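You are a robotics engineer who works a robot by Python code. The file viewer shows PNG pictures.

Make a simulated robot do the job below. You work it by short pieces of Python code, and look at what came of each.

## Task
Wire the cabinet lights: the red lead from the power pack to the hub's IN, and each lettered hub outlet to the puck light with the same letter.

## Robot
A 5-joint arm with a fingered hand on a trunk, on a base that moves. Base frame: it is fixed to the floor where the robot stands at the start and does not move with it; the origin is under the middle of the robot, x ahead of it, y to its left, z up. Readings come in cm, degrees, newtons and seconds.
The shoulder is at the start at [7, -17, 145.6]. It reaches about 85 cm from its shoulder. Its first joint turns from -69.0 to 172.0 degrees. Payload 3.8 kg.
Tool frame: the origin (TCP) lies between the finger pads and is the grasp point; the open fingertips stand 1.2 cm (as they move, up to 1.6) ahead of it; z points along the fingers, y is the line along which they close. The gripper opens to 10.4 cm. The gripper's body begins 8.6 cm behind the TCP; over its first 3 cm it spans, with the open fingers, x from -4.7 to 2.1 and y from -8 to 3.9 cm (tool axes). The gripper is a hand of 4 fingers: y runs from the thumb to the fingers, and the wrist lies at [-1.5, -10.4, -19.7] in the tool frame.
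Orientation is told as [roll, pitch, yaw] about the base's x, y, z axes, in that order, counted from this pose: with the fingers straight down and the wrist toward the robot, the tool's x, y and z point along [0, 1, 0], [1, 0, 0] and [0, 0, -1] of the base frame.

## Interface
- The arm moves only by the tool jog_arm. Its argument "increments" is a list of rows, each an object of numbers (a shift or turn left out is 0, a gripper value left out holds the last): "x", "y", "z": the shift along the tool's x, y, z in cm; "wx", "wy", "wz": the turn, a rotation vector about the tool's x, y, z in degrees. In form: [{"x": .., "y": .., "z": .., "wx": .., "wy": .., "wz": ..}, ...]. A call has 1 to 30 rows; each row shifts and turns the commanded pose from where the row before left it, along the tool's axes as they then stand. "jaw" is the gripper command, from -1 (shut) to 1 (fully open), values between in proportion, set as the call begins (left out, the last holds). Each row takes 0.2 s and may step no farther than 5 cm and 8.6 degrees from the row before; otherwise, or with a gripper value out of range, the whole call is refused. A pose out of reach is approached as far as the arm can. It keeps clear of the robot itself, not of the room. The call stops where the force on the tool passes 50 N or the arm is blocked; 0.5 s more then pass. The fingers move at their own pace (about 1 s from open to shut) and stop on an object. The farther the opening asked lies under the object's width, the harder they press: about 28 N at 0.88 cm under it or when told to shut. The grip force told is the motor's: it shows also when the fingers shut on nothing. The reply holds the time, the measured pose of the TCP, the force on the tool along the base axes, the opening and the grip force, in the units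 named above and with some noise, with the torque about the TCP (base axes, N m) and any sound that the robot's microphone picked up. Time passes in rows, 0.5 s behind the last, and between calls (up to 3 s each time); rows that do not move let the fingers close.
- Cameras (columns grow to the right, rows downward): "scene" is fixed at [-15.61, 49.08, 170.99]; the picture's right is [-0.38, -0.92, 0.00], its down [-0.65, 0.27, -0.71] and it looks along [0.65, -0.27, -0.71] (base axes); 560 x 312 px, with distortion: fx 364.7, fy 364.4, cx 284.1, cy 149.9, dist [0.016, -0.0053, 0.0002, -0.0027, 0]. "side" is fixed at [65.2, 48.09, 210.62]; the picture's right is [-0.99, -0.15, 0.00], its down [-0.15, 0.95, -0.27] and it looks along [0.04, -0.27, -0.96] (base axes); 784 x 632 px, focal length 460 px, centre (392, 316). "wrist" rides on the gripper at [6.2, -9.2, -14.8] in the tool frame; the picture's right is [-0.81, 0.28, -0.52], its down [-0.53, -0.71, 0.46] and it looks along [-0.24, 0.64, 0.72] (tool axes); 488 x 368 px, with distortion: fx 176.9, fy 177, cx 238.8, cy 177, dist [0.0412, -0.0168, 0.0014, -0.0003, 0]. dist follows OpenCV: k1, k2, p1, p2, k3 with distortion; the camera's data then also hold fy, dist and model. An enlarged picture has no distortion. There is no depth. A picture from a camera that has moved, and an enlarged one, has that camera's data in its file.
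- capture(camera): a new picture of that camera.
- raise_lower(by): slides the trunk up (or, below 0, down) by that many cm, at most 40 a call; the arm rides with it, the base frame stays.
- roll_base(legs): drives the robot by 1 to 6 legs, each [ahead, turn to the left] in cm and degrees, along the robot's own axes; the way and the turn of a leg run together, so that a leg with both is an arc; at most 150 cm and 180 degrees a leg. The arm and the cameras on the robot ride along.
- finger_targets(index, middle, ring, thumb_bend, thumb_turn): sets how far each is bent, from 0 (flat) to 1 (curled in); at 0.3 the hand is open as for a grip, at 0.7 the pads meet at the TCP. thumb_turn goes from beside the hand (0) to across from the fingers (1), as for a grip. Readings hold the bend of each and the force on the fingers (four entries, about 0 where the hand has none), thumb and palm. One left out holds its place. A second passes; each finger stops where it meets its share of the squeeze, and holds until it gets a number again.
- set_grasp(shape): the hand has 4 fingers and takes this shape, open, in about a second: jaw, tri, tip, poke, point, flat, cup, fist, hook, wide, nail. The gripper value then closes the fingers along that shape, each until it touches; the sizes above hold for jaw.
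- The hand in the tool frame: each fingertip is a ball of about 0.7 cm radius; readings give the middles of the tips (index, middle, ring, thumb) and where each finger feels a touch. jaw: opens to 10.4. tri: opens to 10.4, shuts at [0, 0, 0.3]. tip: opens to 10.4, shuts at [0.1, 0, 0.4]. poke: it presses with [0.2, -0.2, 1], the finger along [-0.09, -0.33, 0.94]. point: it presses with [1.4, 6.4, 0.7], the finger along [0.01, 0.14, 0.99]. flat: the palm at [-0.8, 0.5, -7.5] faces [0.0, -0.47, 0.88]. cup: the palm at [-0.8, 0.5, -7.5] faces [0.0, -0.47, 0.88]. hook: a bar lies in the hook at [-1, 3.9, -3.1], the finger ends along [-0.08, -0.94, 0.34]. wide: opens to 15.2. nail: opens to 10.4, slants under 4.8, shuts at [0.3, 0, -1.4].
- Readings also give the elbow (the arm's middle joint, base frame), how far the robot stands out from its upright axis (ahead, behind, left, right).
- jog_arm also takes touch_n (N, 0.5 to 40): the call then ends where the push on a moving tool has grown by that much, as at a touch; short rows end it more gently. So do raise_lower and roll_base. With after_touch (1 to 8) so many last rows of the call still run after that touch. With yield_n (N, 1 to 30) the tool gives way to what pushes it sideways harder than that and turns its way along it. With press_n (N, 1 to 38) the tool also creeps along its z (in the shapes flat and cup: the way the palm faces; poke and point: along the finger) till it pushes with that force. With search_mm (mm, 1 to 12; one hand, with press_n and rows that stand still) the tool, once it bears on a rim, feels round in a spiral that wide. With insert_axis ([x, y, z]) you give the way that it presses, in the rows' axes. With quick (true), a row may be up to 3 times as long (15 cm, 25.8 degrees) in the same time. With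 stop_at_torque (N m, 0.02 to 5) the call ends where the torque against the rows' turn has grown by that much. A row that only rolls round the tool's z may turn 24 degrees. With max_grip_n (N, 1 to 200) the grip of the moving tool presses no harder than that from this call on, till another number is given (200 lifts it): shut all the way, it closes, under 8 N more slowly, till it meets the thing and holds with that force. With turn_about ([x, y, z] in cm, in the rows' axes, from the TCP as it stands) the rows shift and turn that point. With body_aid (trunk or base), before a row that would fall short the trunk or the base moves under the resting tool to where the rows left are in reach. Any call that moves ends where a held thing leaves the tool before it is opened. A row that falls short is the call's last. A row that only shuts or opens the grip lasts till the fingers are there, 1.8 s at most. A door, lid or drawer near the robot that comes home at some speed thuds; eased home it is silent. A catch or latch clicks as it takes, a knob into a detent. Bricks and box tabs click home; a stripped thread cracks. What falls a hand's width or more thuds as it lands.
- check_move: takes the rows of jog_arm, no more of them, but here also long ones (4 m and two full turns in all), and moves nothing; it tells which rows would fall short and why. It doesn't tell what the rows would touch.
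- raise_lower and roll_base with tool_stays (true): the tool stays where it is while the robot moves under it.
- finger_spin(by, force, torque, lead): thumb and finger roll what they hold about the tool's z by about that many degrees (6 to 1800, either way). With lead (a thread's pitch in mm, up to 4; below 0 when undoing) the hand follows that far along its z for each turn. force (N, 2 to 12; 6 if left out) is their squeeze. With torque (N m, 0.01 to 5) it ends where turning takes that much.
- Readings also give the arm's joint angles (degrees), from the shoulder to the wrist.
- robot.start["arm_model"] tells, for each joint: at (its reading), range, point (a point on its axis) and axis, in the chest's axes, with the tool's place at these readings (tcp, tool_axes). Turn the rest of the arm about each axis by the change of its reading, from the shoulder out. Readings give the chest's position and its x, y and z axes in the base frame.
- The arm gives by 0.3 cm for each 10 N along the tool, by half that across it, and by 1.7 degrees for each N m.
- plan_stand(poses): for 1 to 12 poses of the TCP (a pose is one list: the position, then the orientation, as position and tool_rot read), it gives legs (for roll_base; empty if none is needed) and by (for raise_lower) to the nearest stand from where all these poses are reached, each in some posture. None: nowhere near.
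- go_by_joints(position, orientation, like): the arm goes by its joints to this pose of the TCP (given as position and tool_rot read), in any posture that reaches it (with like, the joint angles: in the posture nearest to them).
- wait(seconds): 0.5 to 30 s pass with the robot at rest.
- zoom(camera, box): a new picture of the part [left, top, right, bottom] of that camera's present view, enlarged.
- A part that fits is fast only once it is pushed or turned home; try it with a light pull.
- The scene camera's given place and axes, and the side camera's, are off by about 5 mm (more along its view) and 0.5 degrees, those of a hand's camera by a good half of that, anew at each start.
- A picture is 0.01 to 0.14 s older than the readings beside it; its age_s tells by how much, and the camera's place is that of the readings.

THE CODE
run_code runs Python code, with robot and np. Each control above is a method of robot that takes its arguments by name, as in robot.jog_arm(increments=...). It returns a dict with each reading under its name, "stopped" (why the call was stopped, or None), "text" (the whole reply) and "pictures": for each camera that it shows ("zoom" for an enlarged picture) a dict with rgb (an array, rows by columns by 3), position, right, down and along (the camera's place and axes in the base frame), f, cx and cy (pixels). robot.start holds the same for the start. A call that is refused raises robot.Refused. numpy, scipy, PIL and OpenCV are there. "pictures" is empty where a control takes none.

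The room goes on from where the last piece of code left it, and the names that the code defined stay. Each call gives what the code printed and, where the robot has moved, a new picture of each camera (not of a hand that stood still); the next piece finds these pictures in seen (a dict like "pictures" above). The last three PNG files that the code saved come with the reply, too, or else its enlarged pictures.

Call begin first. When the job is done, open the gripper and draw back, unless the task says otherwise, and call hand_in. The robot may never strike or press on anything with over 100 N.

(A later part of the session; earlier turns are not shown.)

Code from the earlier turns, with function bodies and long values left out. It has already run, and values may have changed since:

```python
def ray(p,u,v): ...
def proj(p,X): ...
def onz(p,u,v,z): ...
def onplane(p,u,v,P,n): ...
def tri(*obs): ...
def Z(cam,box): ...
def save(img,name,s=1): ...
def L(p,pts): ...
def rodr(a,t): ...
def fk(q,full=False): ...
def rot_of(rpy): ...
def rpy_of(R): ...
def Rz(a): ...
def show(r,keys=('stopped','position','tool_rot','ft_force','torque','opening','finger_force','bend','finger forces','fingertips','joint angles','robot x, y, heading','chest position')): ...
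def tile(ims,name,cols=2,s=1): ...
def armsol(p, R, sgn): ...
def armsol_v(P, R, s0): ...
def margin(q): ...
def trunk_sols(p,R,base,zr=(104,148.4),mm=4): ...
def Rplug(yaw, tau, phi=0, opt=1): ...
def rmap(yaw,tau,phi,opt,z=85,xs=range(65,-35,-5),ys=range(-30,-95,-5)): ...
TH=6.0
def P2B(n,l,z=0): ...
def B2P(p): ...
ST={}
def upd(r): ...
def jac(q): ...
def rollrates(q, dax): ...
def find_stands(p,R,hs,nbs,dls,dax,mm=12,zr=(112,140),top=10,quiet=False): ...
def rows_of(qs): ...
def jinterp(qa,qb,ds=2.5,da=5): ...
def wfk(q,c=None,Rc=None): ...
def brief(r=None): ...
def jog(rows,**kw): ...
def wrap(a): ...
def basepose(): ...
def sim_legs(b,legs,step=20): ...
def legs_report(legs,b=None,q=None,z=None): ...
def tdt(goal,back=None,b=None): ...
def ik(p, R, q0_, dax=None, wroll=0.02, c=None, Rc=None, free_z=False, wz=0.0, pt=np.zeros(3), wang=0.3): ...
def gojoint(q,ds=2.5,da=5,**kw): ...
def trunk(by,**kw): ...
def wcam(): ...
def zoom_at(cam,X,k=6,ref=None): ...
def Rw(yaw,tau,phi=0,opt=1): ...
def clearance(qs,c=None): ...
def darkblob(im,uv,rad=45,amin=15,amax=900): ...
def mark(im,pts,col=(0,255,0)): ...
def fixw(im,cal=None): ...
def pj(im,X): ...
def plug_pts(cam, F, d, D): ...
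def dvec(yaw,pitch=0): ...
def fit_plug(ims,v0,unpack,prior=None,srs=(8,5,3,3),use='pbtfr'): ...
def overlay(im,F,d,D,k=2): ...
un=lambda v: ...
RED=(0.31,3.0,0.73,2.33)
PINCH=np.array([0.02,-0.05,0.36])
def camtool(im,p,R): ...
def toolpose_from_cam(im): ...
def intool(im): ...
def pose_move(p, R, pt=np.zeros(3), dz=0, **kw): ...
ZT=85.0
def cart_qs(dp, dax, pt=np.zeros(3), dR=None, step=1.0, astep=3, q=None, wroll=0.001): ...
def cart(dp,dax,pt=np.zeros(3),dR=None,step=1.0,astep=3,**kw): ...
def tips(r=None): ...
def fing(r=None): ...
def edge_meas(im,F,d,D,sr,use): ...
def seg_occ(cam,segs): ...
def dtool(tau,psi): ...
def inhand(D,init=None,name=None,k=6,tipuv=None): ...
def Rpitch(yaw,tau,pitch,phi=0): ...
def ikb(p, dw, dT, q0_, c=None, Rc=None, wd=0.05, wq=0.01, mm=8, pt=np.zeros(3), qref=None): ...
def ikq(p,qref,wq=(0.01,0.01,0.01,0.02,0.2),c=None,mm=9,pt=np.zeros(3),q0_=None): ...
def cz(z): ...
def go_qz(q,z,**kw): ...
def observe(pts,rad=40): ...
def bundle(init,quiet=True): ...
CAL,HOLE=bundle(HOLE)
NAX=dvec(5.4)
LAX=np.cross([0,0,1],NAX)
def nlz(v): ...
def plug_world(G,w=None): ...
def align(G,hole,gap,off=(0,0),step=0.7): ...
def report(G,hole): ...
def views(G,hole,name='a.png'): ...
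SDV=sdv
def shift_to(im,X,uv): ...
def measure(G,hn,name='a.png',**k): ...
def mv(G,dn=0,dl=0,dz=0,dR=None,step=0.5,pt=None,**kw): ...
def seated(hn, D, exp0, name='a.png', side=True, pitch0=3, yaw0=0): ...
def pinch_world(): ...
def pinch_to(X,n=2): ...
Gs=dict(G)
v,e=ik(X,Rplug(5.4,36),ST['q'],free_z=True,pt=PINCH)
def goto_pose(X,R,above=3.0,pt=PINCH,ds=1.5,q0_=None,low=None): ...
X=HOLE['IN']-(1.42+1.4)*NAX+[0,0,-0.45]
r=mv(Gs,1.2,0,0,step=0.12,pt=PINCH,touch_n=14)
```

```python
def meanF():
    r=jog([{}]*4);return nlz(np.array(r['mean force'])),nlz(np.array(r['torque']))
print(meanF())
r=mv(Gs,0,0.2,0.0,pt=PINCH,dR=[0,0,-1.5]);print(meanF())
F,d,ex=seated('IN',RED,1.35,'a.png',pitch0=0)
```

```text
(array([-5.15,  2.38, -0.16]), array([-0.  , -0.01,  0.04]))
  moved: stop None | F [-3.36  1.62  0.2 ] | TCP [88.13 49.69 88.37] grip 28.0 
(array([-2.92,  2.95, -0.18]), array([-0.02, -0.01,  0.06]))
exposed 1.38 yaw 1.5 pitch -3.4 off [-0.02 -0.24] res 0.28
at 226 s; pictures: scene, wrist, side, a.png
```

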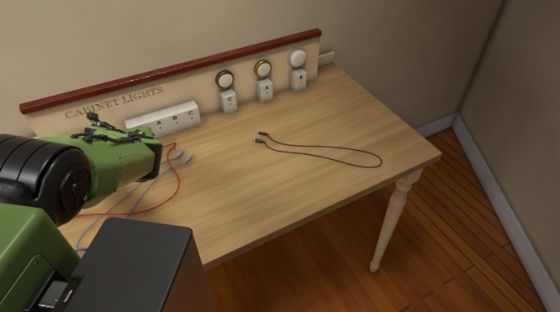

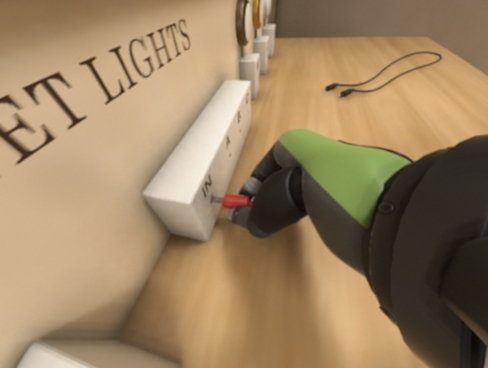

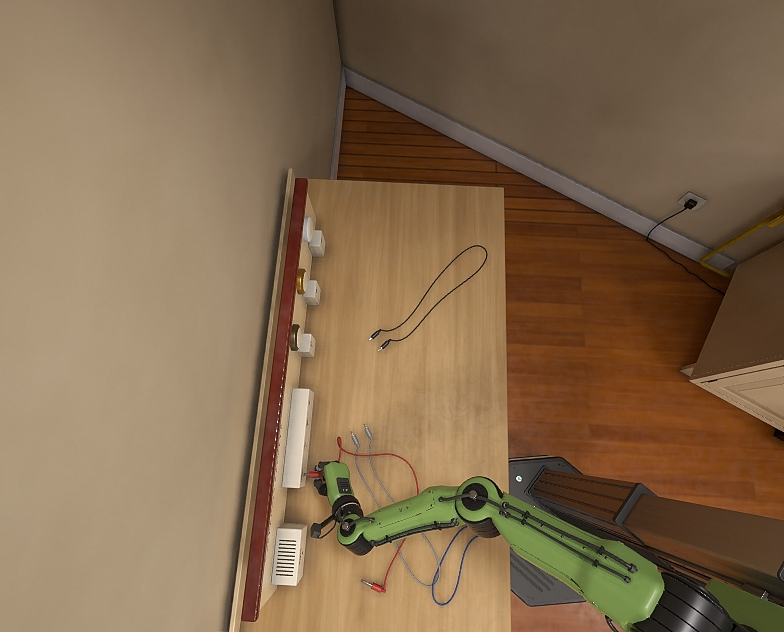

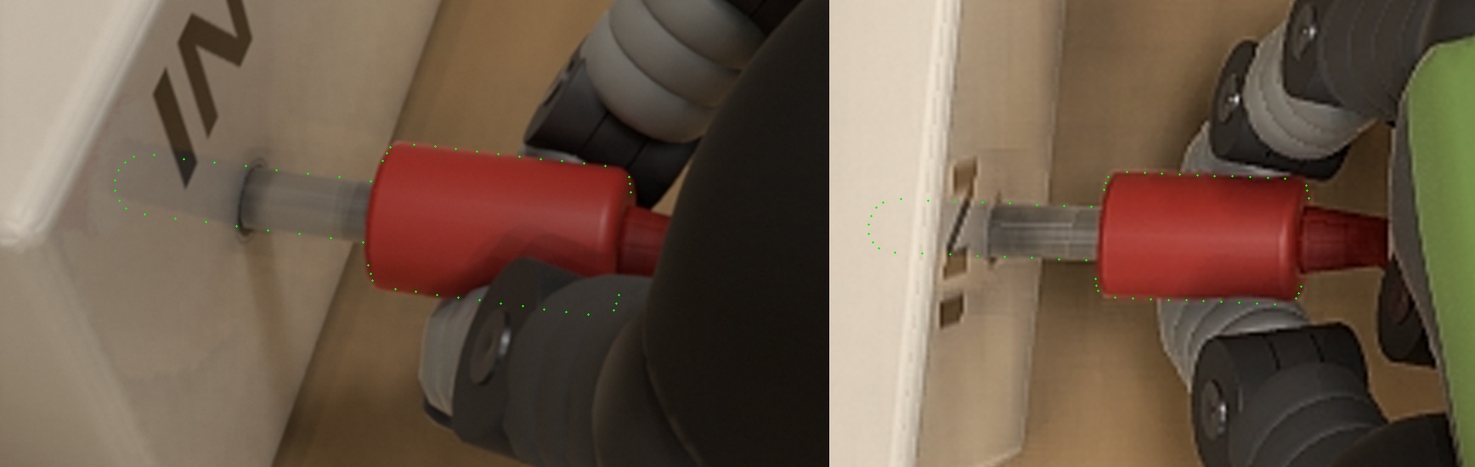

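```python
def null_side(n=4,tol=0.9,gain=0.05):
    for k in range(n):
        f,t=meanF();print('   F',f,'T',t)
        if np.hypot(f[1],f[2])<tol: break
        Gs['d']=ST['R'].T@NAX
        cart(np.clip(f[1]*gain,-.2,.2)*LAX+[0,0,np.clip(f[2]*gain,-.2,.2)],wfk(ST['q'])[1]@Gs['d'],pt=PINCH)
    return f
null_side();fing()
r=mv(Gs,1.2,0,0,step=0.12,pt=PINCH,touch_n=18);fing();print(r['text'].split('\n')[-1])
F,d,ex=seated('IN',RED,1.0,'a.png',pitch0=0)
```

```text
F [-2.64  3.48 -0.12] T [-0.01 -0.03  0.01]
   F [-3.09  2.19  0.23] T [-0.   -0.01 -0.01]
   F [-2.94  0.95 -0.95] T [ 0.02  0.01 -0.06]
   F [-3.42  0.66 -0.12] T [ 0.02 -0.02  0.  ]
   grip 28.0 open 0.65 ff [21.8, 0.0, 0.0, 0.0, 20.9, 0.0] tips [0.21, 0.71, 0.16] [0.04, -0.41, 0.15] touch [[0.33, 0.63, -0.45], None, None, [0.3, -0.28, -0.48]]
  moved: stop None | F [-17.25   2.43  -2.5 ] | TCP [88.73 49.93 87.99] grip 28.1 
   grip 28.1 open 0.71 ff [23.0, 0.0, 0.1, 0.0, 21.8, 0.0] tips [0.22, 0.53, 0.13] [-0.23, -0.28, 0.0] touch [[0.33, 0.65, -0.36], None, None, [0.01, -0.3, -0.78]]
chest axes: [[0.5267, 0.85, 0.0006], [-0.85, 0.5267, -0.001], [-0.0011, 0.0, 1.0]]
exposed 1.26 yaw 2.3 pitch -2.2 off [-0.02 -0.21] res 0.27
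at 233 s; pictures: scene, wrist, side, a.png
```

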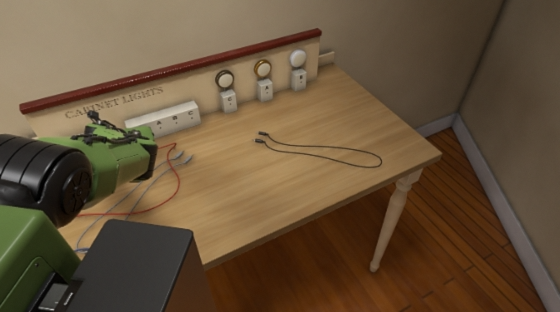

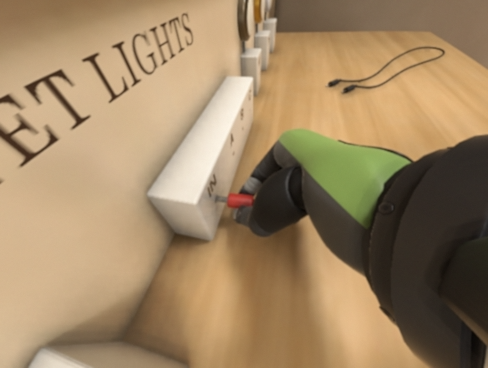

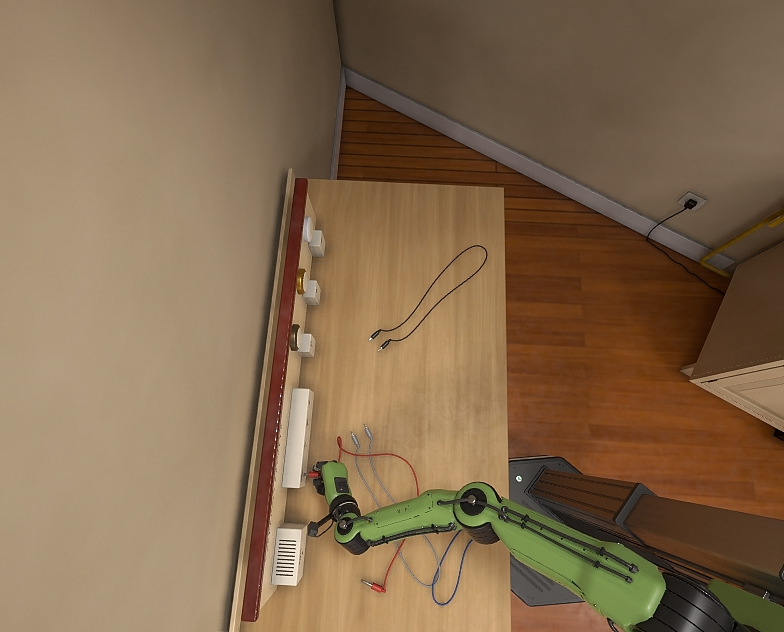

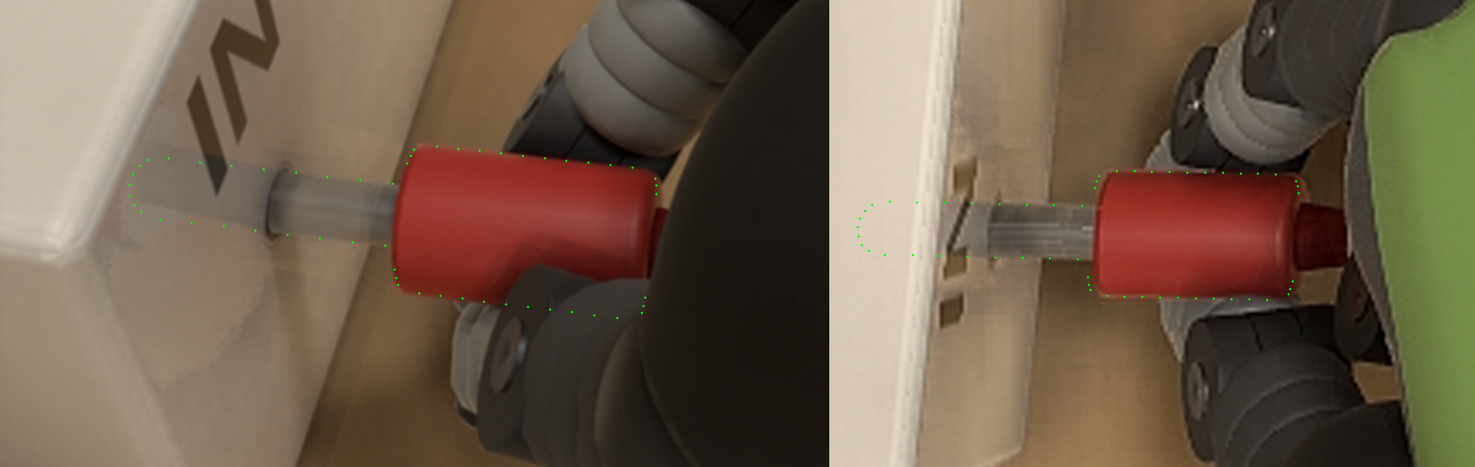

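```python
null_side(n=4,gain=0.045);fing();brief()
F,d,ex=seated('IN',RED,1.1,'a.png',pitch0=0)
```

```text
F [-16.58   2.21  -2.69] T [ 0.03 -0.13 -0.16]
   F [-13.04   2.02  -0.01] T [ 0.01 -0.11 -0.08]
   F [-13.24   1.23  -0.5 ] T [-0.   -0.14 -0.12]
   F [-13.89   0.41  -0.5 ] T [-0.   -0.12 -0.16]
   grip 28.5 open 0.7 ff [21.6, 0.1, 0.0, 0.0, 20.5, 0.0] tips [0.22, 0.53, 0.13] [-0.29, -0.21, 0.01] touch [[0.09, 0.72, -0.57], None, None, [-0.04, -0.17, -0.78]]
stop: None | P [89.48 49.08 87.77] | q [  7.9  47.3  47.4 -63.8 147.8] | F [-12.8, -0.9, -0.2] T [0.01, -0.12, -0.16] | open 0.7 grip 28.5 | base [ 10.9   67.67 137.82] 52.2
exposed 1.20 yaw 1.4 pitch -3.0 off [-0.03 -0.22] res 0.28
at 238 s; pictures: scene, wrist, side, a.png
```

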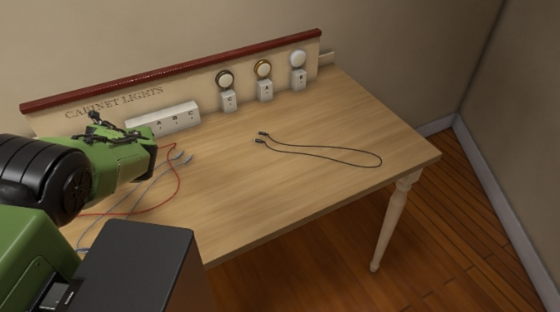

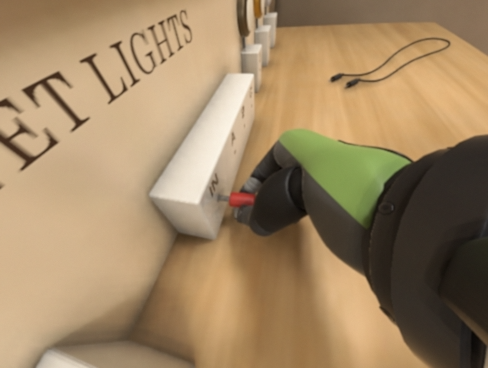

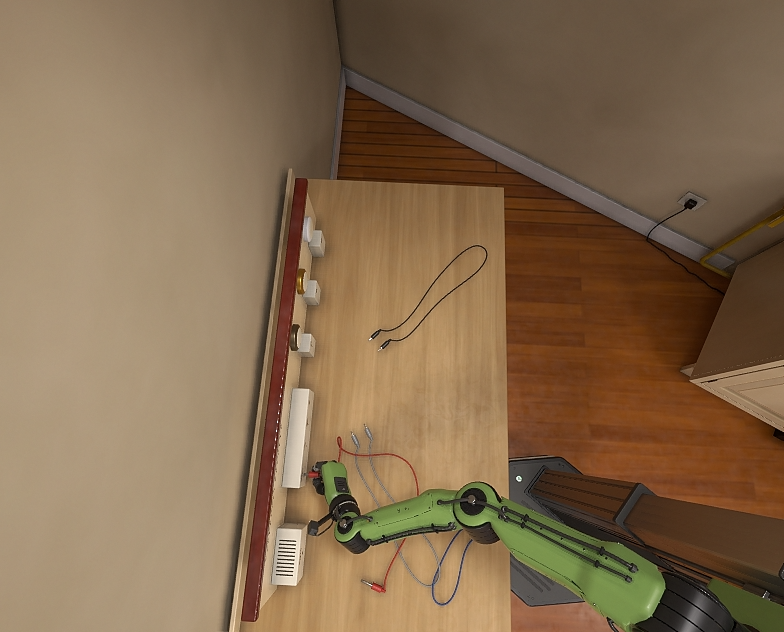

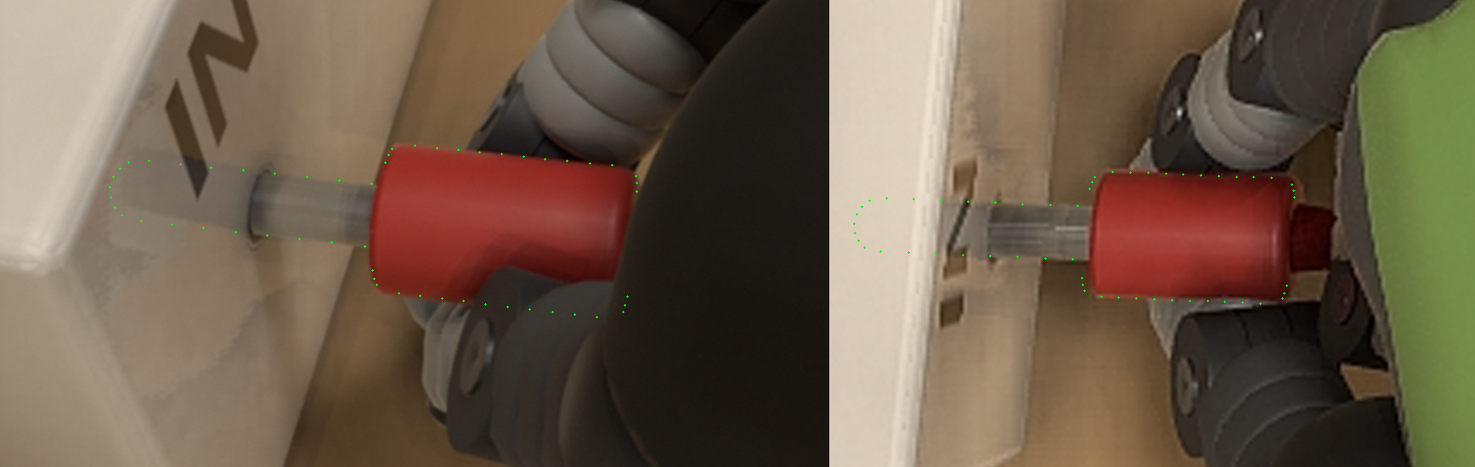

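```python
r=mv(Gs,-0.5,0,0,pt=PINCH);
r=jog([{}]*6,jaw=-0.45);brief()
F,d,ex=seated('IN',RED,1.2,'a.png',pitch0=0)
X=HOLE['IN']-(ex+2.33+0.85)*NAX+[0,0,-0.1]
tip,dd=plug_world(dict(tip=PINCH,d=dtool(36,0)));ax=np.cross(dd,NAX)
cart(X-tip,wfk(ST['q'])[1]@dtool(36,0),pt=PINCH,dR=np.degrees(ax));pinch_to(X)
r=jog([{}]*6,jaw=-0.8);fing()
F,d,ex=seated('IN',RED,1.2,'b.png',pitch0=0)
```

```text
moved: stop None | F [-5.12  0.08  0.5 ] | TCP [88.89 49.91 87.88] grip 27.7 
stop: None | P [89.26 49.15 87.86] | q [  6.6  47.4  49.3 -64.7 148.5] | F [-0.7, -0.2, 1.0] T [0.02, 0.0, -0.01] | open 3.03 grip 0.1 | base [ 11.13  67.55 137.76] 52.2
exposed 1.27 yaw -0.2 pitch 2.7 off [-0.01 -0.03] res 0.24
pinch error [-0.03  0.12  0.14]
   grip 0.1 open 1.16 ff [0.1, 0.1, 0.0, 0.1, 0.1, 0.0] tips [0.12, 1.14, 0.41] [-0.06, -1.27, 0.3] touch None
exposed 1.34 yaw -0.4 pitch 1.7 off [ 0.   -0.21] res 0.26
at 246 s; pictures: scene, wrist, side, a.png, b.png
```

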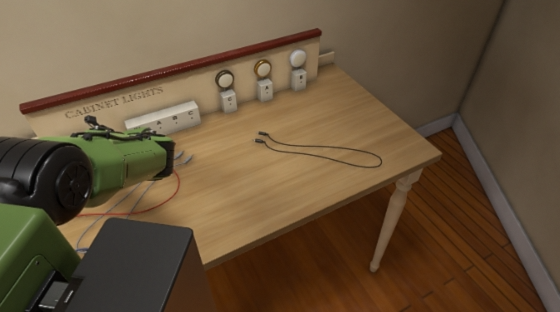

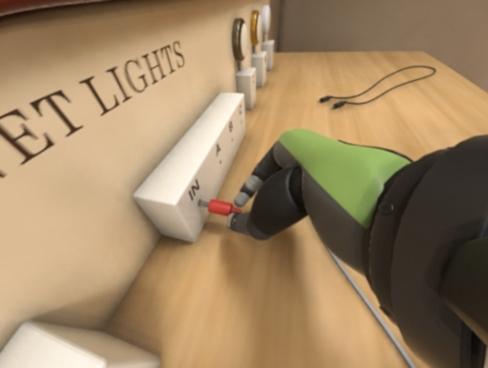

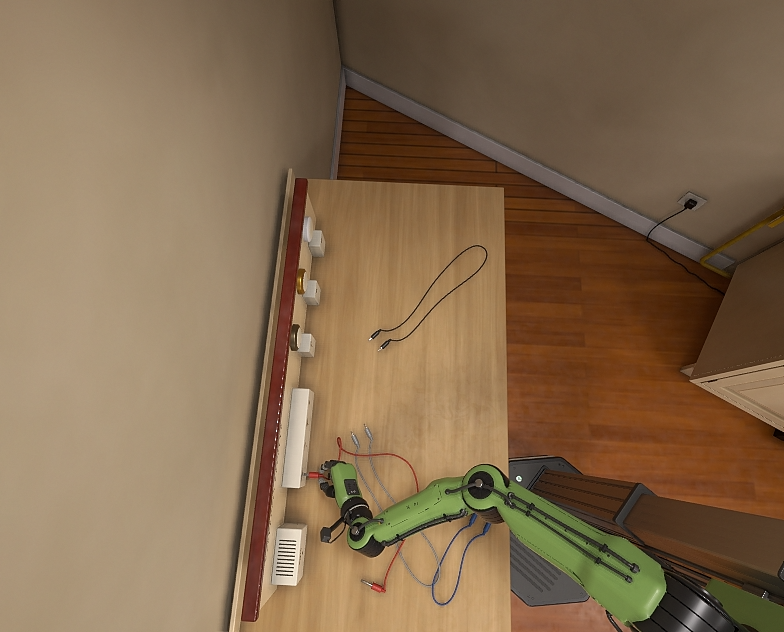

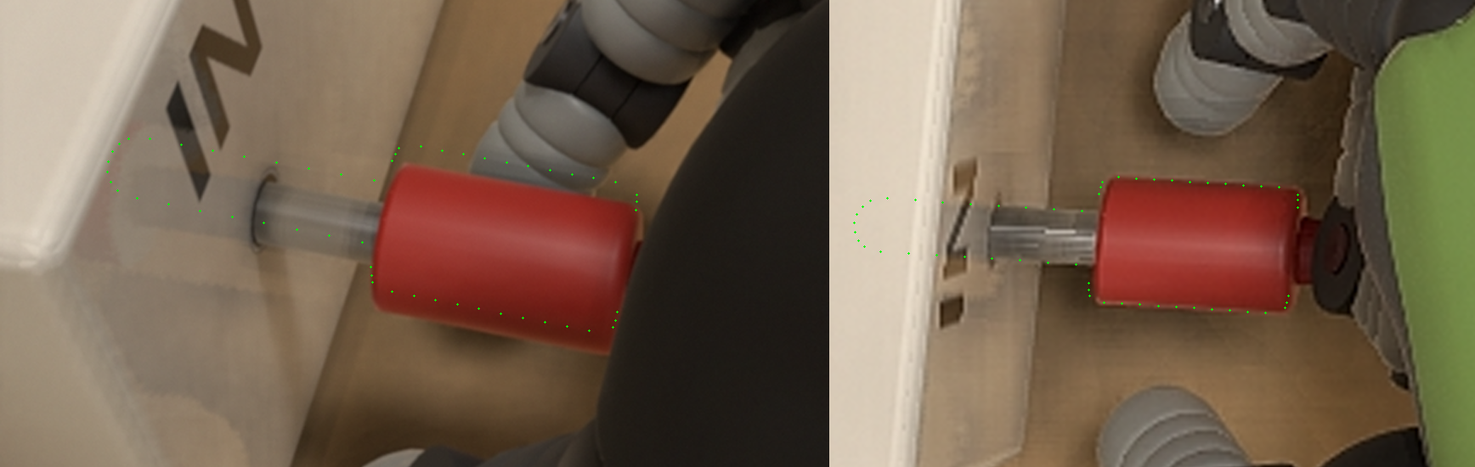

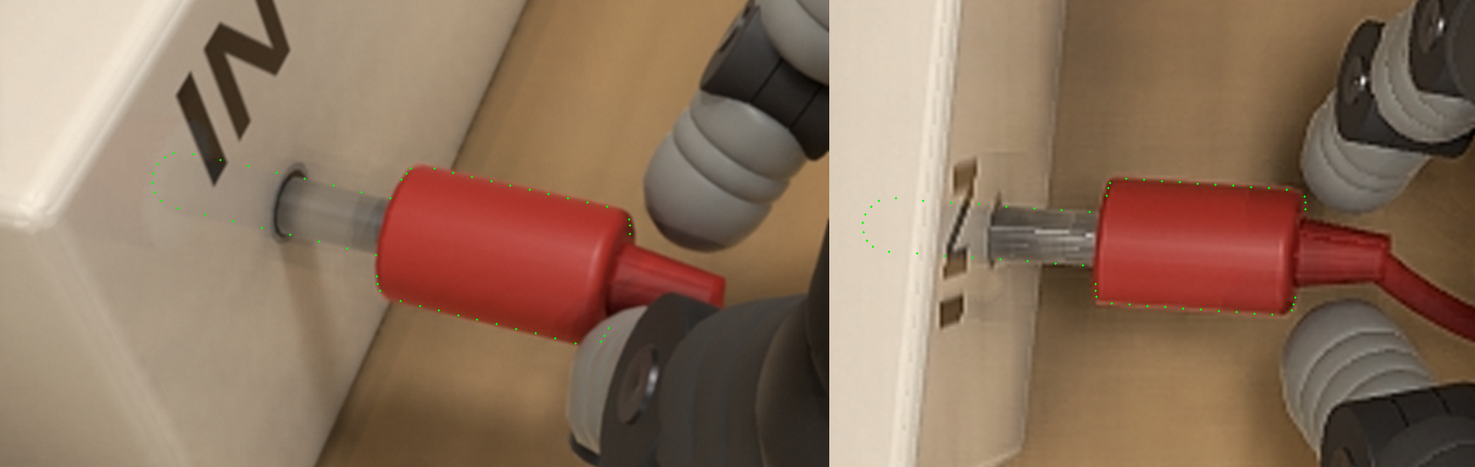

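```python
Gs['d']=ST['R'].T@NAX
r=mv(Gs,-0.05,-0.05,-0.2,pt=PINCH)
r=jog([{}]*6,jaw=-0.86);fing()
r=mv(Gs,1.0,0,0,step=0.1,pt=PINCH,touch_n=16);fing();print(meanF())
F,d,ex=seated('IN',RED,0.9,'b.png',pitch0=0)
```

```text
moved: stop None | F [-0.42  0.84 -0.3 ] | TCP [86.36 49.73 89.15] grip 0.0 
   grip 1.2 open 0.53 ff [1.1, 0.0, 0.1, 0.0, 0.6, 0.1] tips [0.12, 0.99, 0.44] [0.0, -1.01, 0.29] touch [[0.15, 0.38, 0.41], None, None, [-0.05, -0.22, 0.37]]
  moved: stop None | F [-7.39 -0.61  1.  ] | TCP [86.91 49.63 89.17] grip 1.0 
   grip 1.0 open 0.41 ff [5.5, 0.0, 0.0, 0.1, 2.5, 0.0] tips [0.12, 0.99, 0.44] [-0.12, -1.02, 0.27] touch [[0.42, 0.69, 0.66], None, None, [0.19, -0.4, 0.55]]
(array([-8.08, -0.04,  1.22]), array([ 0.03,  0.01, -0.01]))
exposed 0.91 yaw 1.5 pitch 3.3 off [ 0.01 -0.22] res 0.31
at 251 s; pictures: scene, wrist, side, b.png
```

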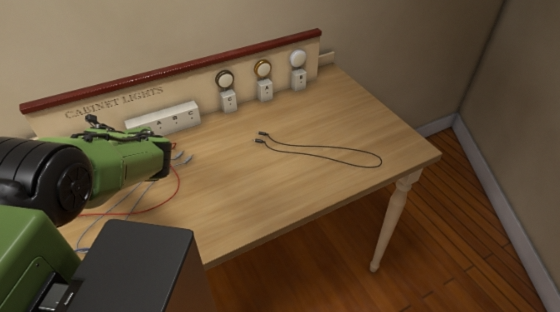

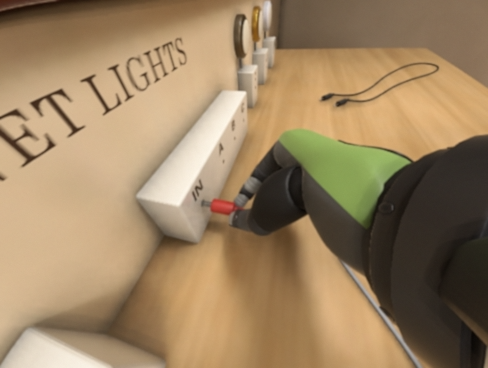

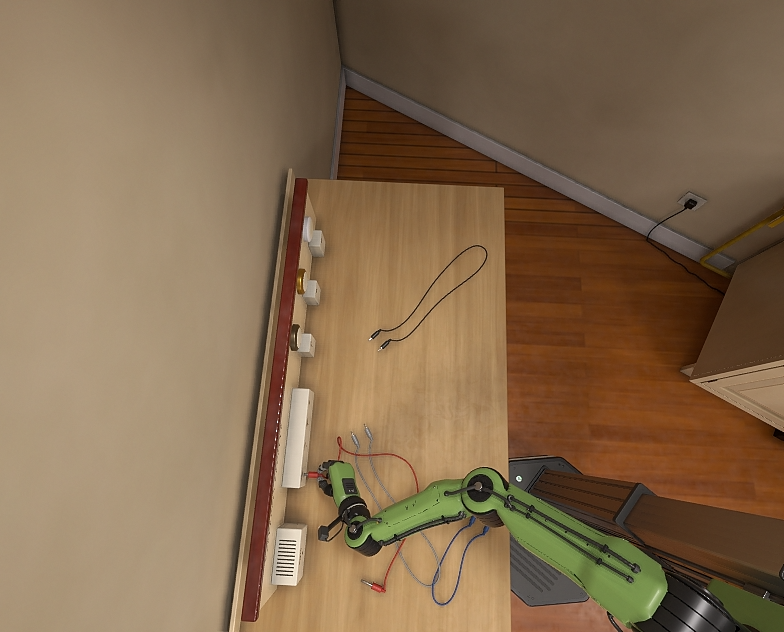

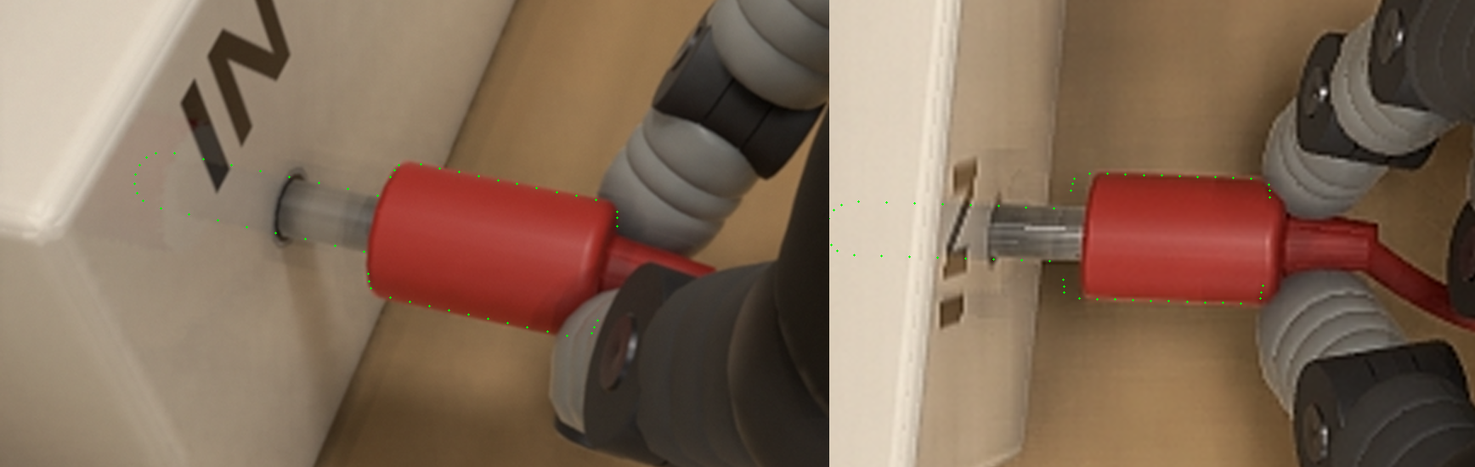

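```python
for k in range(5):
    r=mv(Gs,0.3,0,0,step=0.1,pt=PINCH,touch_n=14);f=nlz(np.array(r['ft_force']))
    if r['stopped'] or f[0]<-20: break
fing();print(meanF());print(r['text'].split('\n')[-1])
F,d,ex=seated('IN',RED,0.4,'b.png',pitch0=0)
```

```text
moved: stop None | F [-10.68  -0.4    1.5 ] | TCP [87.09 49.7  89.25] grip 0.2 
  moved: stop None | F [-13.07  -1.18   2.1 ] | TCP [87.28 49.69 89.19] grip 0.9 
  moved: stop None | F [-9.59 -0.5   2.  ] | TCP [87.84 49.84 89.21] grip 0.6 
  moved: stop None | F [-7.35 -0.21  0.5 ] | TCP [88.11 49.72 89.06] grip 0.8 
  moved: stop None | F [-2.38  1.43 -0.5 ] | TCP [88.71 49.76 89.15] grip 0.3 
   grip 0.3 open 0.42 ff [2.3, 0.0, 0.1, 0.0, 3.0, 0.0] tips [0.05, 1.24, 0.47] [-0.28, -1.3, 0.48] touch [[0.06, 0.7, 0.34], None, None, [-0.14, -0.75, 0.13]]
(array([-3.04,  0.31, -0.2 ]), array([ 0.02, -0.01,  0.03]))
chest axes: [[0.5268, 0.85, 0.0002], [-0.85, 0.5268, 0.0001], [0.0, -0.0002, 1.0]]
exposed 0.72 yaw 0.9 pitch -0.0 off [-0.   -0.12] res 0.22
at 257 s; pictures: scene, wrist, side, b.png
```

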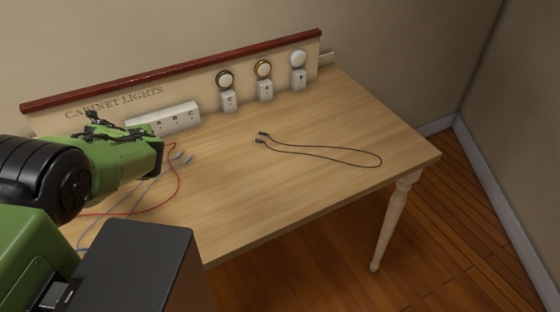

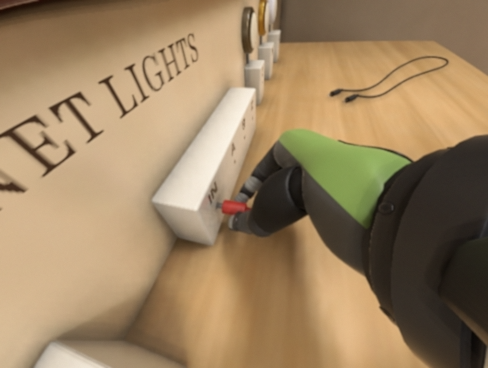

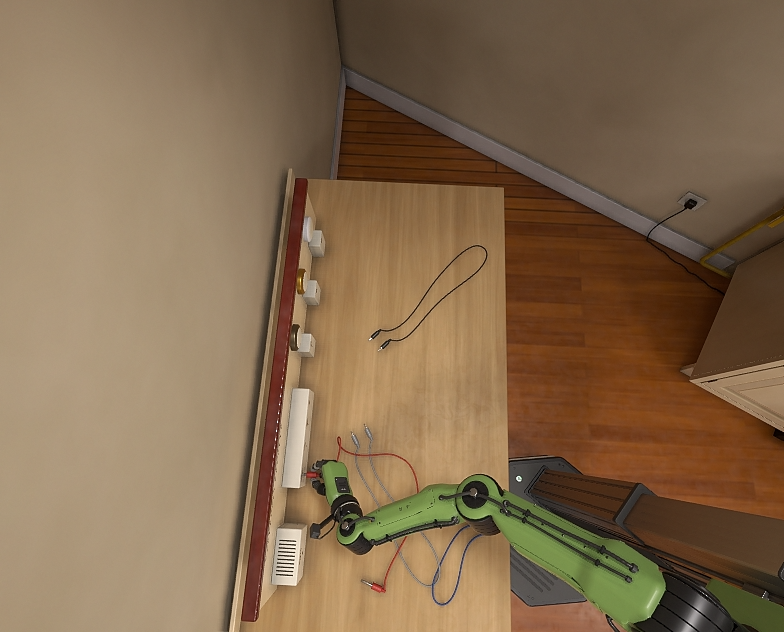

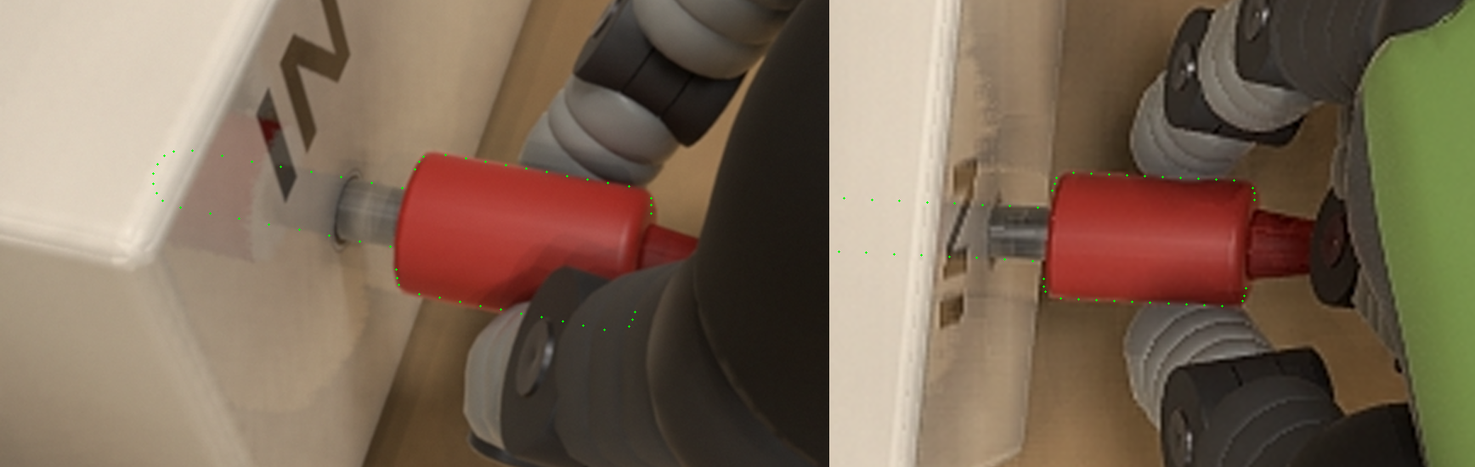

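```python
Gs['d']=ST['R'].T@NAX
r=jog([{}]*3,jaw=-1,max_grip_n=200);fing()
for k in range(6):
    r=mv(Gs,0.35,0,0,step=0.12,pt=PINCH,touch_n=14);f=nlz(np.array(r['ft_force']));print('    ',r['text'].split('\n')[-1][:80])
    if r['stopped'] or f[0]<-19: break
fing()
F,d,ex=seated('IN',RED,0.2,'b.png',pitch0=0)
```

```text
grip 28.4 open 0.37 ff [26.0, 0.0, 0.0, 0.0, 27.4, 0.0] tips [0.05, 1.14, 0.43] [-0.32, -0.98, 0.31] touch [[0.11, 0.71, 0.27], None, None, [-0.18, -0.58, 0.07]]
  moved: stop None | F [-7.52  1.21  0.2 ] | TCP [88.72 49.73 89.1 ] grip 28.4 
     chest axes: [[0.527, 0.8499, 0.0003], [-0.8499, 0.527, 0.0001], [-0.0001, -0.000
  moved: stop None | F [-13.45   3.28  -0.7 ] | TCP [88.94 49.73 88.88] grip 28.0 
     chest axes: [[0.5268, 0.85, 0.0007], [-0.85, 0.5268, -0.0011], [-0.0013, -0.0001
  moved: stop None | F [-14.59   1.88  -1.1 ] | TCP [89.16 49.7  88.74] grip 28.0 
     chest axes: [[0.5268, 0.85, 0.0007], [-0.85, 0.5268, -0.0011], [-0.0013, 0.0, 1.
  moved: stop None | F [-12.5    1.68  -1.1 ] | TCP [89.63 49.72 88.95] grip 27.6 
     heard: snap
  moved: stop None | F [-17.04   0.41   1.  ] | TCP [89.84 49.84 88.8 ] grip 28.1 
     chest axes: [[0.5269, 0.8499, 0.0006], [-0.8499, 0.5269, -0.0012], [-0.0014, 0.0
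  moved: stop None | F [-19.54   2.65  -0.1 ] | TCP [89.83 49.85 88.75] grip 27.7 
     chest axes: [[0.5268, 0.85, 0.0011], [-0.85, 0.5268, -0.0019], [-0.0022, 0.0001,
   grip 27.7 open 0.4 ff [25.1, 0.0, 0.2, 0.0, 25.5, 0.0] tips [0.14, 1.05, 0.46] [-0.53, -0.8, 0.16] touch [[0.19, 0.85, 0.19], None, None, [-0.41, -0.54, -0.21]]
exposed 5.21 yaw 0.0 pitch 0.0 off [-0. -0.] res 0.00
at 264 s; pictures: scene, wrist, side, b.png
```

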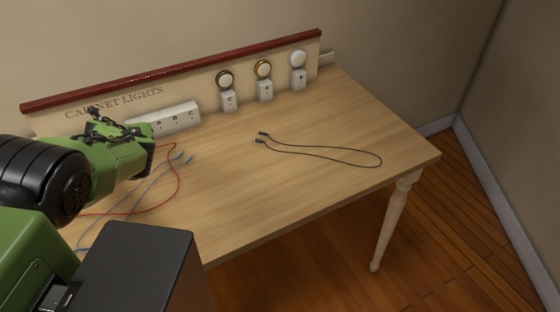

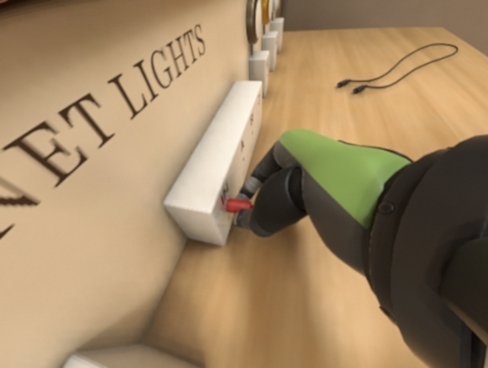

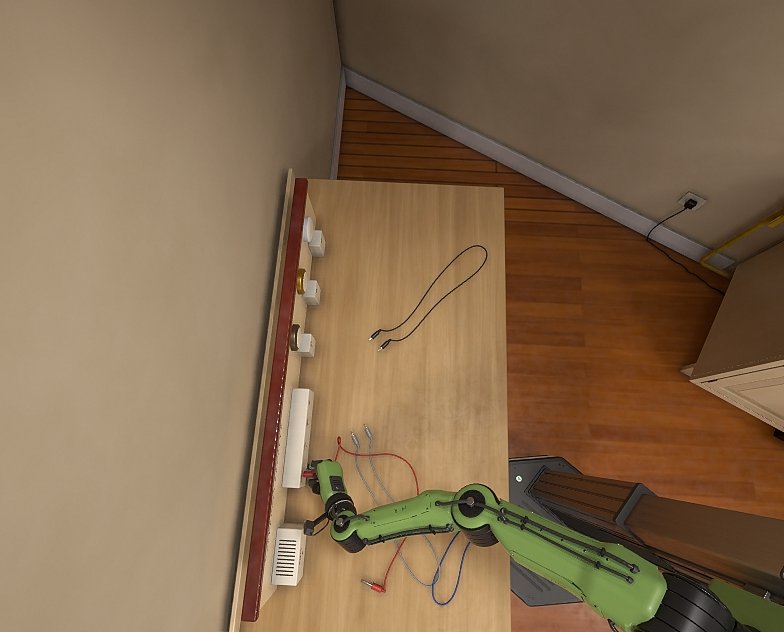

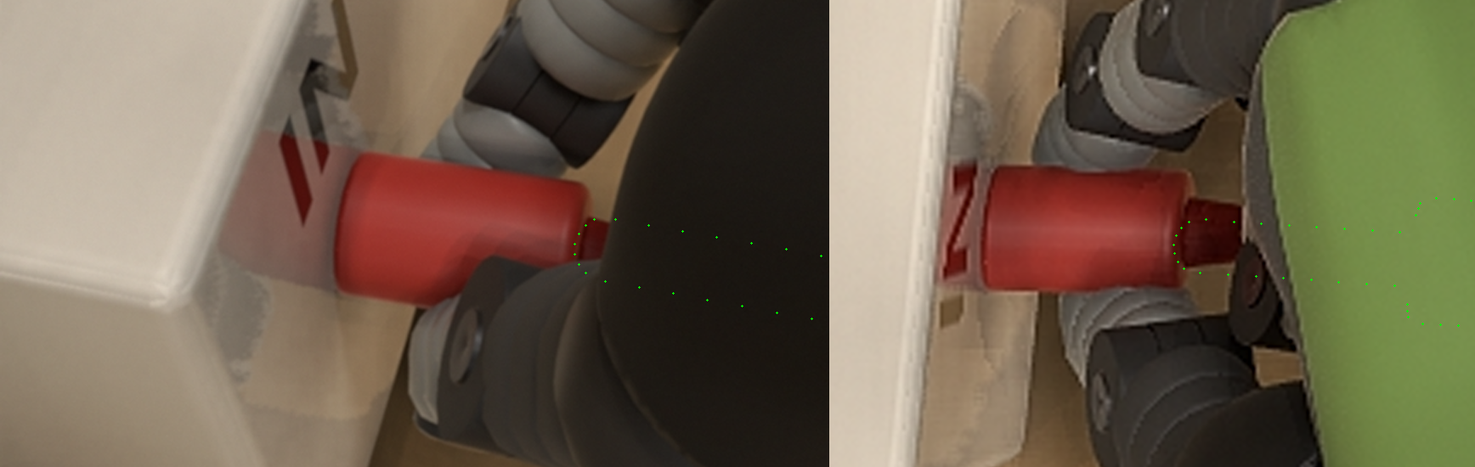

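```python
def release(back=0.75):
    Gs['d']=ST['R'].T@NAX
    if back: mv(Gs,-back,0,0,pt=PINCH,step=0.3)
    r=jog([{}]*6,jaw=-0.5);brief()
    cart([0,0,2.0]-0.5*NAX,NAX,pt=PINCH,step=0.8);r=cart([0,0,3]-5*NAX,NAX,pt=PINCH,step=1.2);brief()
release()
save(zoom_at('wrist',HOLE['IN'],4),'a.png',1.5)
s=zoom_at('side',P2B(73,74,86),6,SDV);save(s,'b.png')
```

```text
moved: stop None | F [-8.03  2.17 -2.8 ] | TCP [89.78 49.98 88.82] grip 27.9 
stop: None | P [90.1  48.9  88.69] | q [  7.4  48.2  48.4 -63.4 147.1] | F [-0.4, -0.3, 0.8] T [-0.01, 0.0, 0.01] | open 2.39 grip 0.0 | base [ 11.08  67.71 137.67] 52.2
stop: None | P [85.08 48.92 94.14] | q [ -8.8  53.6  75.9 -85.2 153.4] | F [-0.2, 0.3, 0.1] T [0.0, 0.03, -0.02] | open 2.39 grip 0.1 | base [ 11.07  67.71 137.67] 52.2
at 271 s; pictures: scene, wrist, side, a.png, b.png
```

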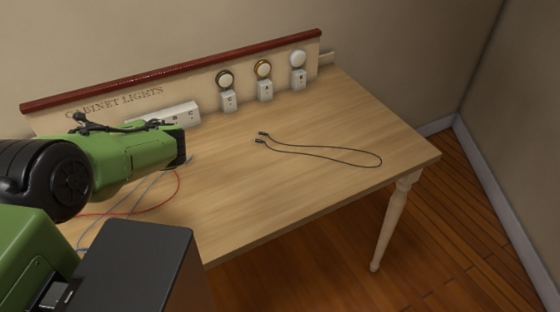

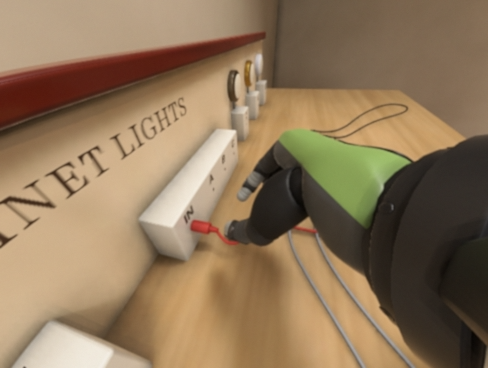

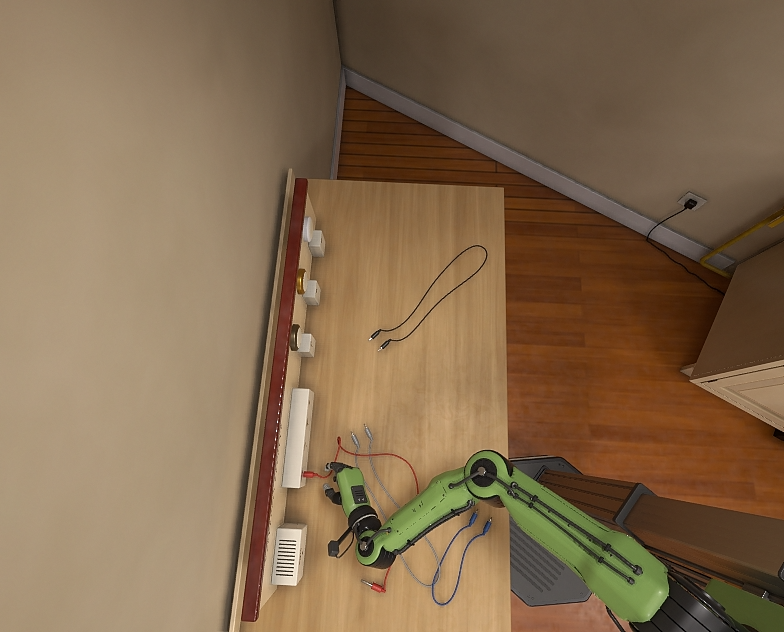

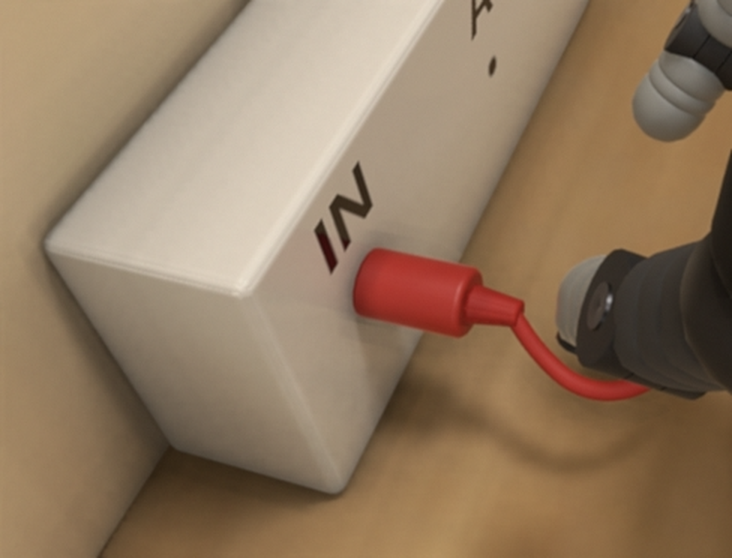

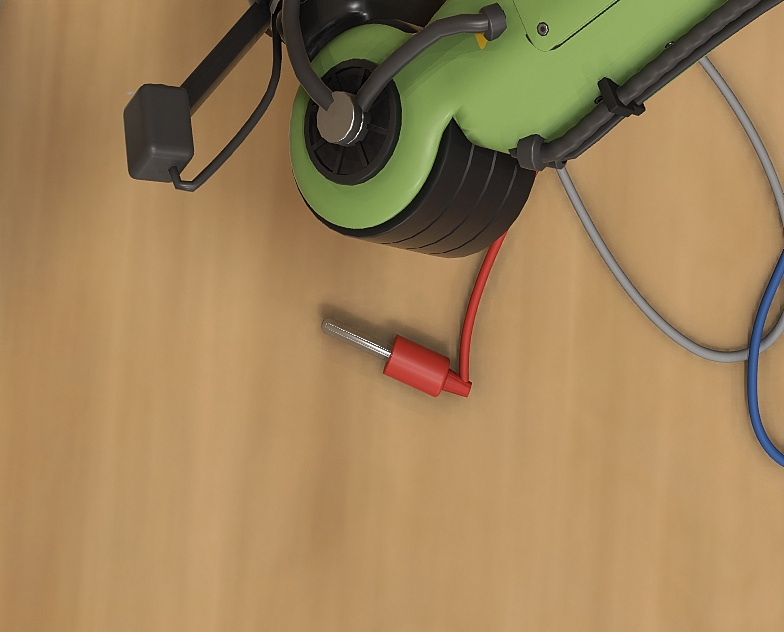

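```python
def table_plug(ims,tipuv,tailuv,D,name='a.png',z=None,free_z=False,srs=(8,5,3,3)):
    z=ZT+D[2]+0.05 if z is None else z
    A=onz(ims[0],*tipuv,z);B=onz(ims[0],*tailuv,z);d=(A-B)/np.linalg.norm(A-B);F=A-D[1]*d
    return refit_plug(ims,F,d,D,name,srs,free_z)
def refit_plug(ims,F,d,D,name='a.png',srs=(8,5,3,3),free_z=False,crop=True):
    z=F[2];un=lambda v:(v[:3],dvec(v[3],v[4]),D)
    v,e=fit_plug(ims,[*F,np.degrees(np.arctan2(d[1],d[0])),0],un,lambda v:[(v[2]-z)/(0.3 if free_z else 0.002),v[4]/(3 if free_z else 0.02)],srs=srs)
    F,d,_=un(v);M=F-D[3]/2*d;print('plug mid',M,'P',B2P(M),'yaw base %.1f P %.1f pitch %.1f res %.2f'%(v[3],v[3]-TH,v[4],e))
    if name:
        os_=[]
        for i in ims:
            k=2 if i['rgb'].shape[1]<600 else 4;o=overlay(i,F,d,D,k);c=(pj(i,F)[0]*k).astype(int);o=np.pad(o,((300,300),(300,300),(0,0)));os_.append(o[c[1]+50:c[1]+550,c[0]:c[0]+600])
        tile(os_,name,3)
    return F,d
F,d=table_plug([s],(322,323),(470,390),RED)
def joint_search(tasks,hs,nbs,lbs,top=8,legd=34.5):
    out=[]
    for h in hs:
      for nb in nbs:
        for lb in lbs:
            if min(np.hypot(nb-44,lb-82),np.hypot(nb-44,lb+30.4))<legd: continue
            sc_=[];info=[]
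            for p,R,q3min in tasks:
                so=[k for k in trunk_sols(p,R,(nb,lb,h),zr=(112,143),mm=6) if k[2][2]>99 and k[1][2]>q3min and k[1][1]<70]
                if not so: break
                z,q,E=so[0];rr=np.abs(rollrates(q,Rz(-h)@R@dtool(36,0))).max();sc_.append(rr+max(0,18-margin(q))*0.06);info.append((round(z,1),q.round(0).tolist()))
            else: out.append((max(sc_)+0.2*sum(sc_),h,nb,lb,info))
    out.sort(key=lambda k:k[0])
    for k in out[:top]: print(round(k[0],2),k[1:4],k[4])
    return out
M=B2P(F-1.2*d);yw=np.degrees(np.arctan2(d[1],d[0]))-TH
_=joint_search([([M[0],M[1],86.3],Rplug(yw,36),30),([89.2,66.8,89.3],Rplug(-0.6,36),42)],range(35,75,5),range(0,16,2),range(70,104,2))
```

```text
plug mid [63.82 81.09 85.78] P [71.95 73.98 85.78] yaw base -12.6 P -18.6 pitch 0.0 res 0.25
2.11 (35, 12, 102) [(np.float64(128.7), [-11.0, 48.0, 99.0, -104.0, 159.0]), (np.float64(131.4), [13.0, 50.0, 56.0, -62.0, 129.0])]
2.13 (35, 14, 102) [(np.float64(129.4), [-14.0, 47.0, 102.0, -104.0, 161.0]), (np.float64(133.4), [8.0, 50.0, 59.0, -62.0, 133.0])]
2.21 (40, 8, 100) [(np.float64(131.4), [-7.0, 47.0, 88.0, -98.0, 160.0]), (np.float64(130.3), [20.0, 52.0, 44.0, -58.0, 127.0])]
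2.21 (35, 10, 102) [(np.float64(127.7), [-7.0, 48.0, 96.0, -104.0, 156.0]), (np.float64(128.7), [19.0, 51.0, 53.0, -63.0, 124.0])]
2.23 (40, 10, 98) [(np.float64(129.8), [-9.0, 46.0, 95.0, -104.0, 161.0]), (np.float64(131.9), [13.0, 51.0, 52.0, -63.0, 132.0])]
2.25 (40, 10, 100) [(np.float64(132.2), [-11.0, 46.0, 91.0, -99.0, 162.0]), (np.float64(133.1), [14.0, 51.0, 47.0, -58.0, 131.0])]
2.28 (40, 12, 98) [(np.float64(130.5), [-13.0, 46.0, 98.0, -105.0, 163.0]), (np.float64(134.1), [8.0, 50.0, 55.0, -63.0, 136.0])]
2.31 (40, 8, 98) [(np.float64(129.0), [-6.0, 47.0, 92.0, -104.0, 158.0]), (np.float64(129.2), [19.0, 52.0, 49.0, -63.0, 127.0])]
at 271 s; pictures: a.png
```

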